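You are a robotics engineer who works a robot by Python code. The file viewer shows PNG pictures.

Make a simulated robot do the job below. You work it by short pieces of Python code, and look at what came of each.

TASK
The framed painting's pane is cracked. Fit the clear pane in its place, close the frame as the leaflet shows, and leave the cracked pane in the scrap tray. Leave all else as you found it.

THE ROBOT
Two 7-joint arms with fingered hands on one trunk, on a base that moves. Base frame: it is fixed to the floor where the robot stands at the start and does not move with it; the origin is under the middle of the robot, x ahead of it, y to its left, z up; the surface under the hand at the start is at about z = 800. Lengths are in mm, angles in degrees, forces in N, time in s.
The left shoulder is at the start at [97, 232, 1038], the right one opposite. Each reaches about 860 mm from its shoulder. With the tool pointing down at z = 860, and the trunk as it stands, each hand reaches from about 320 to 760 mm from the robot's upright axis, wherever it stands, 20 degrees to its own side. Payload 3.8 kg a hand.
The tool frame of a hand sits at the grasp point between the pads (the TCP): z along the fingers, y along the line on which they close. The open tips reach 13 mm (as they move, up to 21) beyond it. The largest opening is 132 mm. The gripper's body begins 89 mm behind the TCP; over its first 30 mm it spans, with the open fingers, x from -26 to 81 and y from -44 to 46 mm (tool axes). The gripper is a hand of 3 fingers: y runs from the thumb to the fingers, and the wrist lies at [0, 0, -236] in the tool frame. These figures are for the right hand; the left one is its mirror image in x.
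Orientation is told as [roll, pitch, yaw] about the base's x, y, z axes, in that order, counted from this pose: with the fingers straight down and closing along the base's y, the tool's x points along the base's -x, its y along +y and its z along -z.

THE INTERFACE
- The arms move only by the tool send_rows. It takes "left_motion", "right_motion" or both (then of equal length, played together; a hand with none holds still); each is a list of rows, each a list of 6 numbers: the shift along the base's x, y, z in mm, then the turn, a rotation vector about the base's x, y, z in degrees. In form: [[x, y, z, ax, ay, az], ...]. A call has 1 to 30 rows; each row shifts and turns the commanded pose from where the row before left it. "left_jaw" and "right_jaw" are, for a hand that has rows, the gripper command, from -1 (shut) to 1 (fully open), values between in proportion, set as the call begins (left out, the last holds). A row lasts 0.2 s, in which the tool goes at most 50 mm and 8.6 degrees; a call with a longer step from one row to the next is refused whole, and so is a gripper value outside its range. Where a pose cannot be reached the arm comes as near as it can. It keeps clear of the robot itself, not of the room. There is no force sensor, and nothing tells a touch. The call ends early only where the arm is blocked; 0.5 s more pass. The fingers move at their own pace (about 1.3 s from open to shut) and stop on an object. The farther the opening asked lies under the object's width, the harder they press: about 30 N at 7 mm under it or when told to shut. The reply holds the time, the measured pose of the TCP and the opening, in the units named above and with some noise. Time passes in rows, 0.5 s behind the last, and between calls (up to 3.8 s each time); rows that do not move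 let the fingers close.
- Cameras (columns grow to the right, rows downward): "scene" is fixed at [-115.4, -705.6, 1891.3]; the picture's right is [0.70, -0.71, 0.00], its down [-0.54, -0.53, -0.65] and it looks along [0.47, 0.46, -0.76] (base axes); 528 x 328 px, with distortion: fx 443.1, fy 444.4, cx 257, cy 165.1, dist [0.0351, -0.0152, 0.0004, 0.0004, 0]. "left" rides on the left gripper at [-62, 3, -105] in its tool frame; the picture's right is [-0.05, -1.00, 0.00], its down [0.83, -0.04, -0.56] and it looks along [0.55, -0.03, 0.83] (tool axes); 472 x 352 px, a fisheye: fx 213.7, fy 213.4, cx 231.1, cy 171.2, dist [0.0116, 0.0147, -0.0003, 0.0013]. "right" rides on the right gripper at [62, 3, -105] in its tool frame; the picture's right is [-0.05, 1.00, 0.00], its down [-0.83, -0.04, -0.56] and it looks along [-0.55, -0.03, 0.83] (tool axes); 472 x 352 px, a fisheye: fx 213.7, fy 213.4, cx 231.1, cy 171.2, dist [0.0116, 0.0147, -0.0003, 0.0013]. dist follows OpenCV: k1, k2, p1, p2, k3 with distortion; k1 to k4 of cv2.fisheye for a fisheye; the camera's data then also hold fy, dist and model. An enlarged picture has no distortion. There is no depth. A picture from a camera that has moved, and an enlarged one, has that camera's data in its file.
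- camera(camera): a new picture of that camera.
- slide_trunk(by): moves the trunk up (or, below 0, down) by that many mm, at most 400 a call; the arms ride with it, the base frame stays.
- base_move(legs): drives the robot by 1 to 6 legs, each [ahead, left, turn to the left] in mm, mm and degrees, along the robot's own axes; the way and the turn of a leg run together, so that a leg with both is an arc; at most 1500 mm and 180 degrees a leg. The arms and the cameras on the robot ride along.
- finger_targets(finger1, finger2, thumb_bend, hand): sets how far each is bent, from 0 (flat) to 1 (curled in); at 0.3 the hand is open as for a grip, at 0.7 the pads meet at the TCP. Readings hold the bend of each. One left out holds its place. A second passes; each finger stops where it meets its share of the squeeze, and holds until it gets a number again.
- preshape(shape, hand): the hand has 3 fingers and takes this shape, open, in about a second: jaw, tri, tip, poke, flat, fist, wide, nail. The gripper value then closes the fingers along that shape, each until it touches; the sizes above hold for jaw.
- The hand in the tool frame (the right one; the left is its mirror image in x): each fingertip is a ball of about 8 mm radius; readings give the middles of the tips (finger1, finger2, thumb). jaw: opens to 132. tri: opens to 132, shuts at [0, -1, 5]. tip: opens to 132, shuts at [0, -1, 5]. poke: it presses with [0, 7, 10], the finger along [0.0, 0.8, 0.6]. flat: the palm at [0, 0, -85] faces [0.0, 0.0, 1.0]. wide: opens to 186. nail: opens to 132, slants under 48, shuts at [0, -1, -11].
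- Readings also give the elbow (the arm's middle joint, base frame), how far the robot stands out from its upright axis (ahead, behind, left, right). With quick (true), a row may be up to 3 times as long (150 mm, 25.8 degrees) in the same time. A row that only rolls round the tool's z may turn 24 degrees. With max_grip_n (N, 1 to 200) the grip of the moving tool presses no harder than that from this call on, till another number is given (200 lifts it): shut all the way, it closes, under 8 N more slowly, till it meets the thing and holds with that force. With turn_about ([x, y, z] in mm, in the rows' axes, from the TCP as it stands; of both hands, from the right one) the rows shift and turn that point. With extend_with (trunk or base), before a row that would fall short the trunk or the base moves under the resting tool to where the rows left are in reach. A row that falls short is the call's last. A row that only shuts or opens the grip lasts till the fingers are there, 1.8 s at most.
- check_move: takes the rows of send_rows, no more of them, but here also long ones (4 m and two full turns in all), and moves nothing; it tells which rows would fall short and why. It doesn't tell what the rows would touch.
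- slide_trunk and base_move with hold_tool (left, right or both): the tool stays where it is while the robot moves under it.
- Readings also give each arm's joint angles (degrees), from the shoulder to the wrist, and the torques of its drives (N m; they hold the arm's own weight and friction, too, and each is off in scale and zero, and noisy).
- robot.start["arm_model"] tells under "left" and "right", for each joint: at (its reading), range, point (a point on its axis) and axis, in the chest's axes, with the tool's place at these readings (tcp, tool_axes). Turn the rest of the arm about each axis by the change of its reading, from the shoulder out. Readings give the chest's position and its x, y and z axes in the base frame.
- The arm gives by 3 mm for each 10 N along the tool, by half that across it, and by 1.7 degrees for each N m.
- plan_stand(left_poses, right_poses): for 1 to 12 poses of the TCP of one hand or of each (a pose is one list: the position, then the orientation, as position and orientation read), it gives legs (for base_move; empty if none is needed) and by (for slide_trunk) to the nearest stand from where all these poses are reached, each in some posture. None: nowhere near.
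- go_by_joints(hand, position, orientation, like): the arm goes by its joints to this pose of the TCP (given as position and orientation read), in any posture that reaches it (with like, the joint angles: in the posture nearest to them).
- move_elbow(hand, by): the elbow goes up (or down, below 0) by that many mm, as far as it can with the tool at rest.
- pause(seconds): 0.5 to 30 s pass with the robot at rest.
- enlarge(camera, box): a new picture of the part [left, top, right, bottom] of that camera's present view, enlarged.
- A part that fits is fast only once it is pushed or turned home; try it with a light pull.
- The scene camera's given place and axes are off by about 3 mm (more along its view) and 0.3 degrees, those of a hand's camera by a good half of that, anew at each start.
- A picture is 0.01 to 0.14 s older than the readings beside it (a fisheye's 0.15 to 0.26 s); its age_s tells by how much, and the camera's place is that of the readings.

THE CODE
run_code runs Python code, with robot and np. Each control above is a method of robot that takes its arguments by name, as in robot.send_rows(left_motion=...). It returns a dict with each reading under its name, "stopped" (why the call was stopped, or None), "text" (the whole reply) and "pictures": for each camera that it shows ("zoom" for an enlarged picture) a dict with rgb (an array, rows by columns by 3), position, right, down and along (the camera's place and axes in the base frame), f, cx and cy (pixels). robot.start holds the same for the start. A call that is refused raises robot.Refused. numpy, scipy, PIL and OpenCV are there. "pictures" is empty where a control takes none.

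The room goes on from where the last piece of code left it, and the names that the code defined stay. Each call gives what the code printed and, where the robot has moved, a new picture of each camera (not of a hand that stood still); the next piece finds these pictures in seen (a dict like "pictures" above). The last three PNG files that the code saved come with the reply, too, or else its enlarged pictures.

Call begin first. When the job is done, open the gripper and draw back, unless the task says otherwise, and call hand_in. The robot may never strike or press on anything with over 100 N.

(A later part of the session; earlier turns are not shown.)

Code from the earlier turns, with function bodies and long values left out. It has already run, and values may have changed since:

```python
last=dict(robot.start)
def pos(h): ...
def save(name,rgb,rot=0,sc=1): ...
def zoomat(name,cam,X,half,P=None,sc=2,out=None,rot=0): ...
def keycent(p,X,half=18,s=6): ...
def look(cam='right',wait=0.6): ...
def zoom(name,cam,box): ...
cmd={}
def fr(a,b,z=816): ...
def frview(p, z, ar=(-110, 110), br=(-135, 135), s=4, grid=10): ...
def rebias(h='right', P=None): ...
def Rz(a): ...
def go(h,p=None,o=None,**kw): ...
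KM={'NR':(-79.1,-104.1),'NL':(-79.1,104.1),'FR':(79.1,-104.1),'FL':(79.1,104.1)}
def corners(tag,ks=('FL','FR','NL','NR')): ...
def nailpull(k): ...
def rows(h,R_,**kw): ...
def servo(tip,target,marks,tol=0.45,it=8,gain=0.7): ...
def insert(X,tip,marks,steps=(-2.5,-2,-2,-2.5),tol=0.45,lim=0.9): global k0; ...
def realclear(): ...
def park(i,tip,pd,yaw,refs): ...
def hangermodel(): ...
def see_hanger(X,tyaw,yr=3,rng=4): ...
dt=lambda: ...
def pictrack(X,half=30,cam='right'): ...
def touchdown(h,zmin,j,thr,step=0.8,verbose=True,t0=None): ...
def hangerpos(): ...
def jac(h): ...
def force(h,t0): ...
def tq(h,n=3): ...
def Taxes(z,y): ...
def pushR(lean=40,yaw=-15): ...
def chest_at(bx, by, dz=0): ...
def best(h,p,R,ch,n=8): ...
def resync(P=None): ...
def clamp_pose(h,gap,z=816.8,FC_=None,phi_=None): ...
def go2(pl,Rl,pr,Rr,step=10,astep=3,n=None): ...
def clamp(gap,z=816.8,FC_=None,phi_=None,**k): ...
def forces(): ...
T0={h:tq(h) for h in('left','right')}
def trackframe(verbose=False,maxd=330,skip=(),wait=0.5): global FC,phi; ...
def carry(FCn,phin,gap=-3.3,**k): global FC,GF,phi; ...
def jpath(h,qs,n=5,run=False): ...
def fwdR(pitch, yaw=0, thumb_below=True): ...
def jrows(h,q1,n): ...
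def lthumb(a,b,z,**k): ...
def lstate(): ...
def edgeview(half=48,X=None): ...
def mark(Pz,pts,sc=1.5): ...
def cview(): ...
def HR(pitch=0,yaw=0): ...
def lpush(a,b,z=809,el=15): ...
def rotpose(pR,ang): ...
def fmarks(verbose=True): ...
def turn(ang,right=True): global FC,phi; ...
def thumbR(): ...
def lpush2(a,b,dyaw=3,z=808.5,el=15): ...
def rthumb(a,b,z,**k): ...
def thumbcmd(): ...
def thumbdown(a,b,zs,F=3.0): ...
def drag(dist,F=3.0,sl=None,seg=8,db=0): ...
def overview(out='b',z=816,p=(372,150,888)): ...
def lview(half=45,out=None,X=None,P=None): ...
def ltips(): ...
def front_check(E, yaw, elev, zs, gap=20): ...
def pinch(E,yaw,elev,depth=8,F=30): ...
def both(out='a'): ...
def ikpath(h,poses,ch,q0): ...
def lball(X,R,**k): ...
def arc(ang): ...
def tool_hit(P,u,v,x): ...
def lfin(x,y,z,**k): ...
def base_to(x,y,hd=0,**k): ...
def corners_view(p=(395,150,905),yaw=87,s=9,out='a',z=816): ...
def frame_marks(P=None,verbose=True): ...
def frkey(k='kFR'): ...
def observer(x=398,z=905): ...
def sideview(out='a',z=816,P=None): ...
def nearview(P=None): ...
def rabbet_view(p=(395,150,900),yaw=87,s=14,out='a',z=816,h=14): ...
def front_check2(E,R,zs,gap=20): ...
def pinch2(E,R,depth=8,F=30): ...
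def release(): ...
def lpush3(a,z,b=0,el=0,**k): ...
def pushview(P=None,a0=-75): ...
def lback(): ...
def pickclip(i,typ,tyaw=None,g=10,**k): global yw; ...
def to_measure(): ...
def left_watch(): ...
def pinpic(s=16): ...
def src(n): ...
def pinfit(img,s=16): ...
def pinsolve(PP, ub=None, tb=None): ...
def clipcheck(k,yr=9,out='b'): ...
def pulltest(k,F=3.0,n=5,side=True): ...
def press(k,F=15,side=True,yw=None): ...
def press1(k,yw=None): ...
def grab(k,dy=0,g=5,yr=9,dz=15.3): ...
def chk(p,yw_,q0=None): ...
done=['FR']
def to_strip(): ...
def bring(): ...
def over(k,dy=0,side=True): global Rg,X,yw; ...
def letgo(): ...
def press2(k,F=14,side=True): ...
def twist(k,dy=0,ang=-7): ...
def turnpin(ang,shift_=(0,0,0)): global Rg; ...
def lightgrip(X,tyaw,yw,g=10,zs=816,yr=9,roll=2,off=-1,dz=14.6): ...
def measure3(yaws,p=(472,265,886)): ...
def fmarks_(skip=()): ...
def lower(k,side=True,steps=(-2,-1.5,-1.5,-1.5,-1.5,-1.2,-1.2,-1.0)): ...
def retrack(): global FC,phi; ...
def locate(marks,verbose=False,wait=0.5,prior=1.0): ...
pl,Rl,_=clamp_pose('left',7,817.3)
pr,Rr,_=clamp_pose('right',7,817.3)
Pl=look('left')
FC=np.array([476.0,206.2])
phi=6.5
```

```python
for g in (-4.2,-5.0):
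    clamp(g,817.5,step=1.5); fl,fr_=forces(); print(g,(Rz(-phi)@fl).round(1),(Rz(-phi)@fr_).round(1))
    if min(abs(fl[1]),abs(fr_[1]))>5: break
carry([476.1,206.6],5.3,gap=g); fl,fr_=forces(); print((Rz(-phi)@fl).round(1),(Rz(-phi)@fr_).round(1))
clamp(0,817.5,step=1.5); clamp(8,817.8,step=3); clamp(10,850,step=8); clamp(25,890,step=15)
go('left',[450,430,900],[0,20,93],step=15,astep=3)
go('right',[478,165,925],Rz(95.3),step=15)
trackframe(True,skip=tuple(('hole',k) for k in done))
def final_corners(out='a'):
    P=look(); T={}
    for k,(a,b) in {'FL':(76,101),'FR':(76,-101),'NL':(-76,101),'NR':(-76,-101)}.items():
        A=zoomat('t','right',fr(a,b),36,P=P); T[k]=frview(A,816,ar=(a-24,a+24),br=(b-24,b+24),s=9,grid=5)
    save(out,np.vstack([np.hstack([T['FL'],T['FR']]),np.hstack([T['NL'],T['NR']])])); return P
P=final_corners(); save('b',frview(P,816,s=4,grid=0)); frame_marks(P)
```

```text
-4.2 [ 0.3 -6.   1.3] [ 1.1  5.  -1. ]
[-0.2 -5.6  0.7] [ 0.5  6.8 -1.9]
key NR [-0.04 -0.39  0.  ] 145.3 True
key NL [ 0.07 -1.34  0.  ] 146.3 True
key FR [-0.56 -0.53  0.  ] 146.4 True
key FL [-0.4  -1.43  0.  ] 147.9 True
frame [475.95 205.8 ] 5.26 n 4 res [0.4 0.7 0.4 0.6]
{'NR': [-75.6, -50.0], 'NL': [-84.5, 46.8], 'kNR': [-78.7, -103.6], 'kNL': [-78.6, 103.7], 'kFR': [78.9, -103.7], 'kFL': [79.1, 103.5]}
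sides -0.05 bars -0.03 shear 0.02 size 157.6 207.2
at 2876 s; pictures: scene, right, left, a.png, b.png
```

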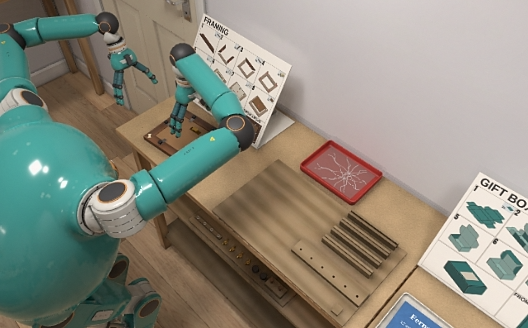

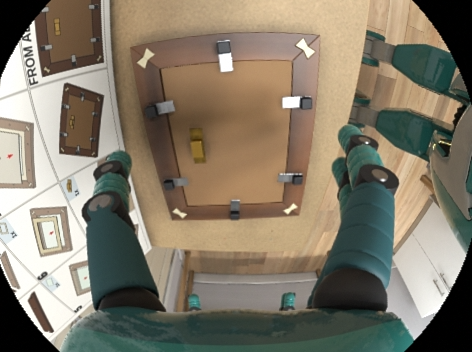

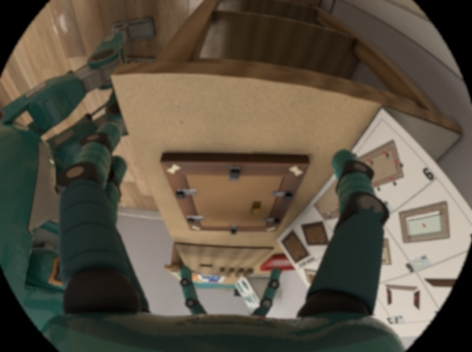

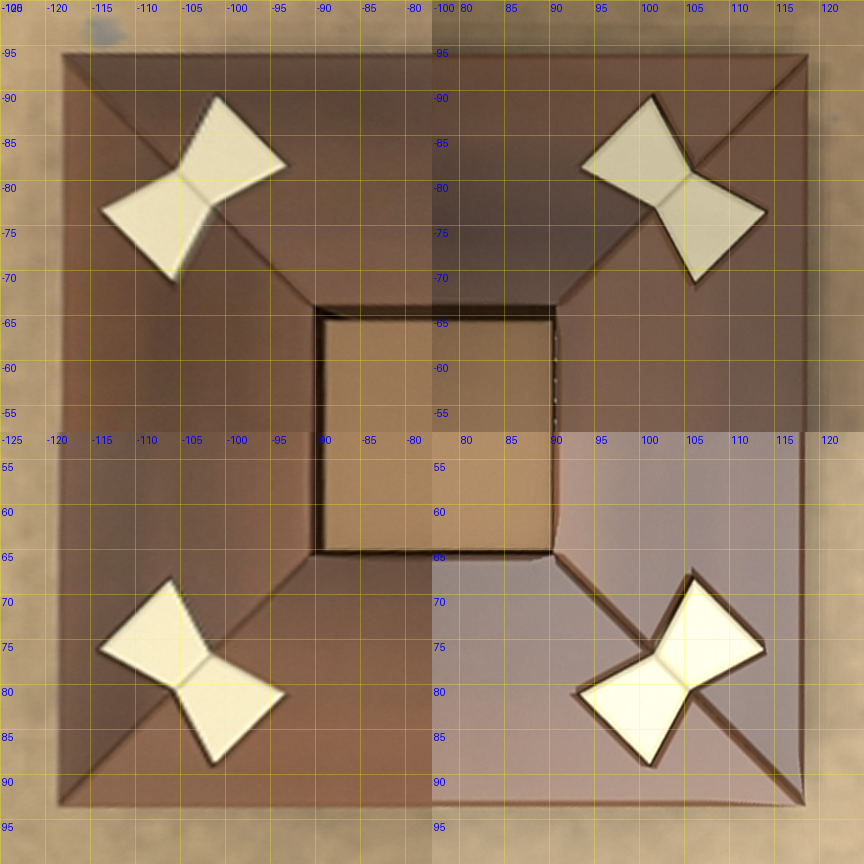

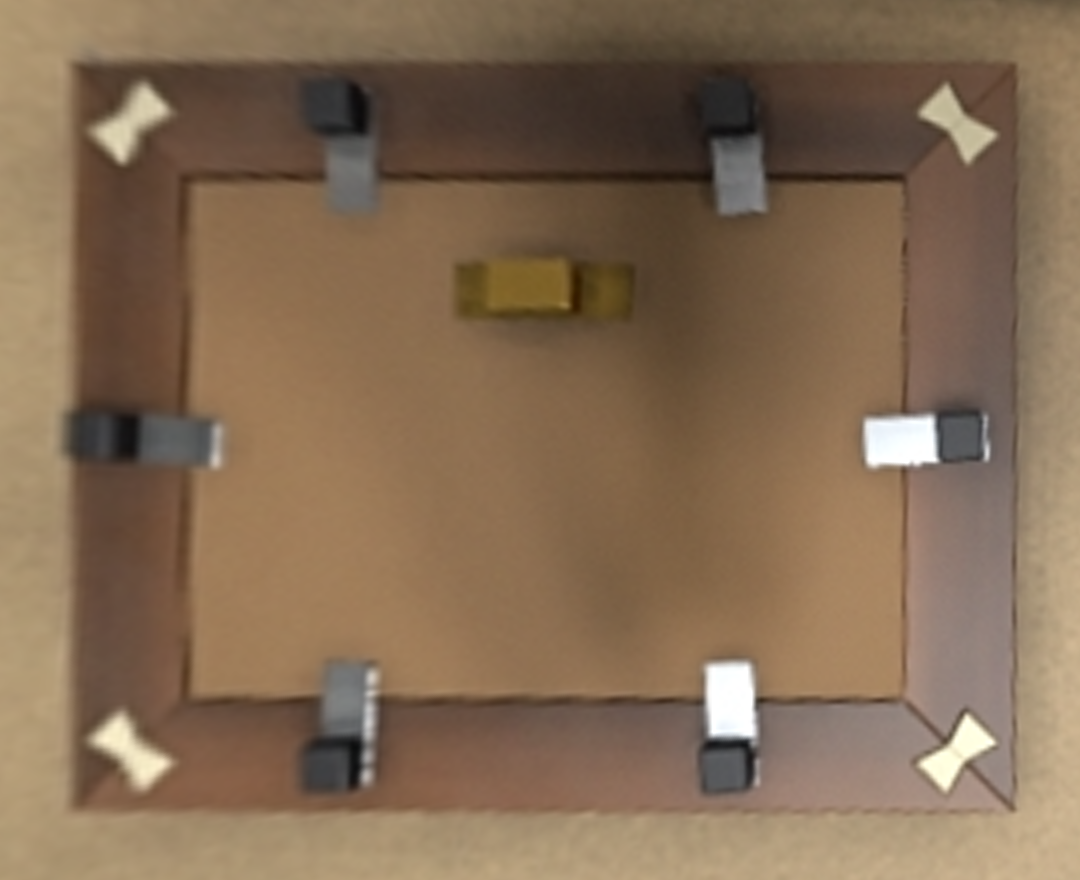

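```python
a=zoom('t','right',[0,0,170,170]); save('c',a['rgb'],-90,1.6)
go('right',[400,-60,960],Rz(60),step=20,astep=4); go('right',[350,-150,960],Rz(30),step=20,astep=4)
go('left',[360,480,950],[0,10,93],step=15,astep=3)
S0=robot.start['pictures']['scene']['rgb']; S1=look('scene')['rgb']
save('a',np.vstack([S0,S1]),0,2)
b=zoom('t','scene',[290,125,400,213]); save('b',b['rgb'],0,1.6)
print(last['left_width'],last['right_width'],pos('left'),pos('right'))
```

```text
130.3 131.5 [362.4 481.1 947.8] [ 350.2 -150.5  959.5]
at 2884 s; pictures: scene, right, left, c.png, a.png, b.png
```

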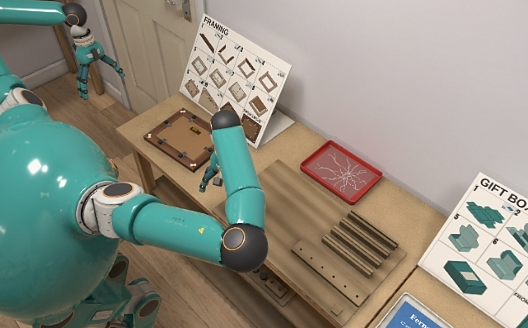

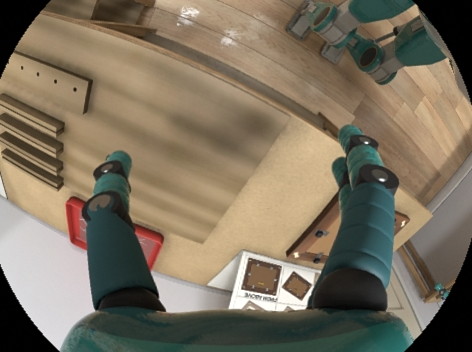

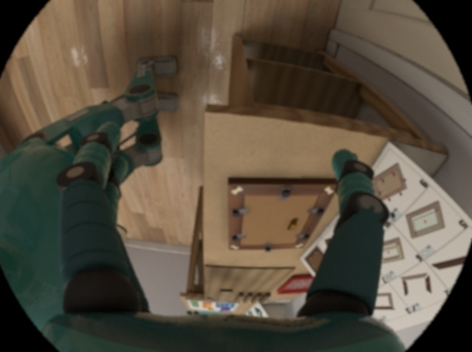

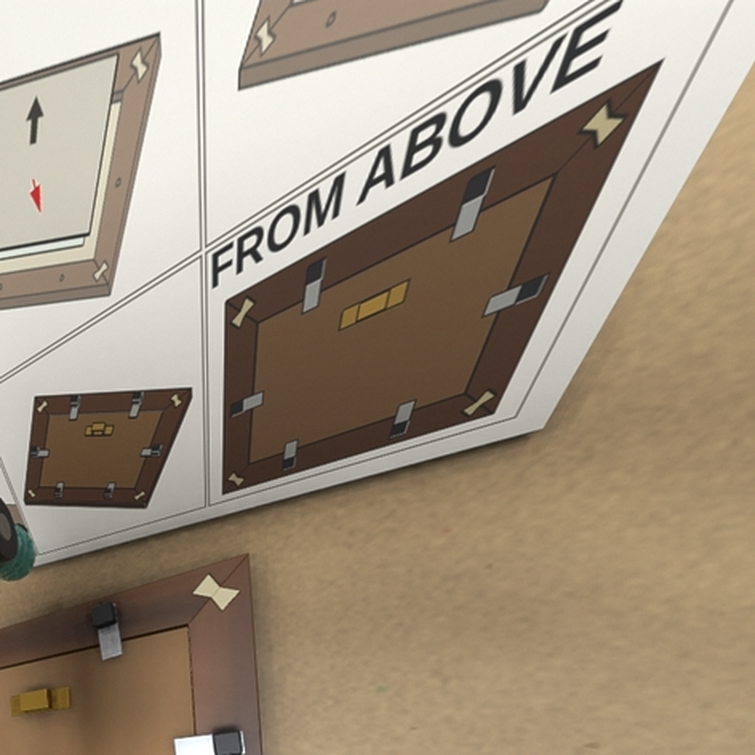

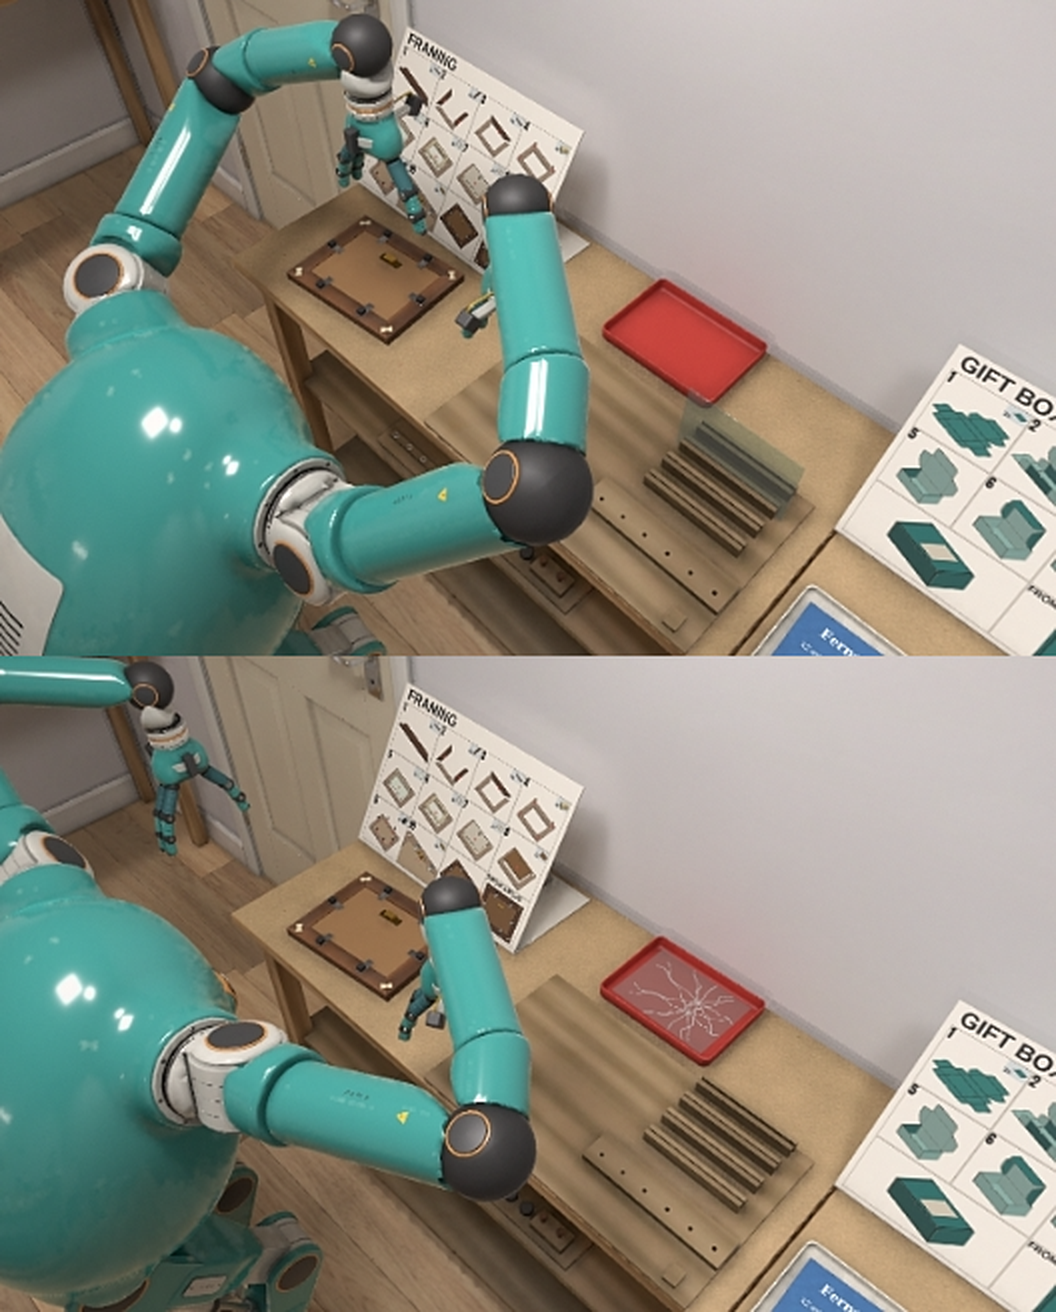

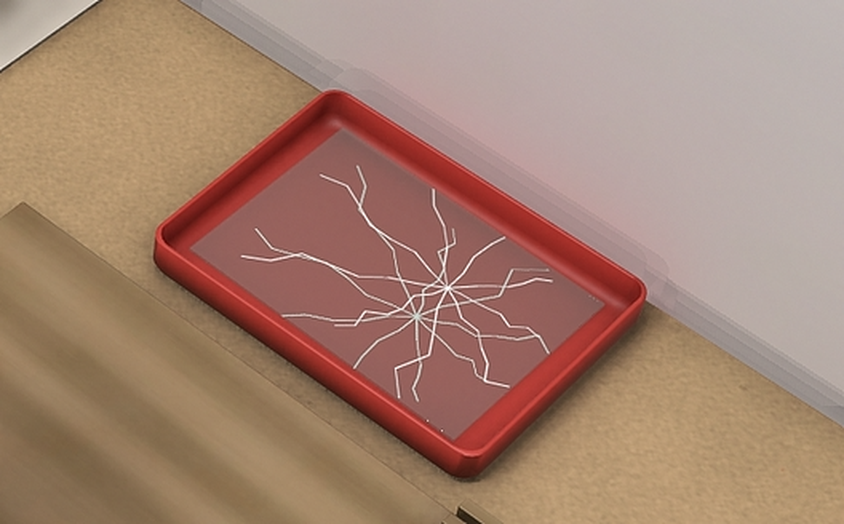

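Request:
hand_in()

```text
Handed in.
```

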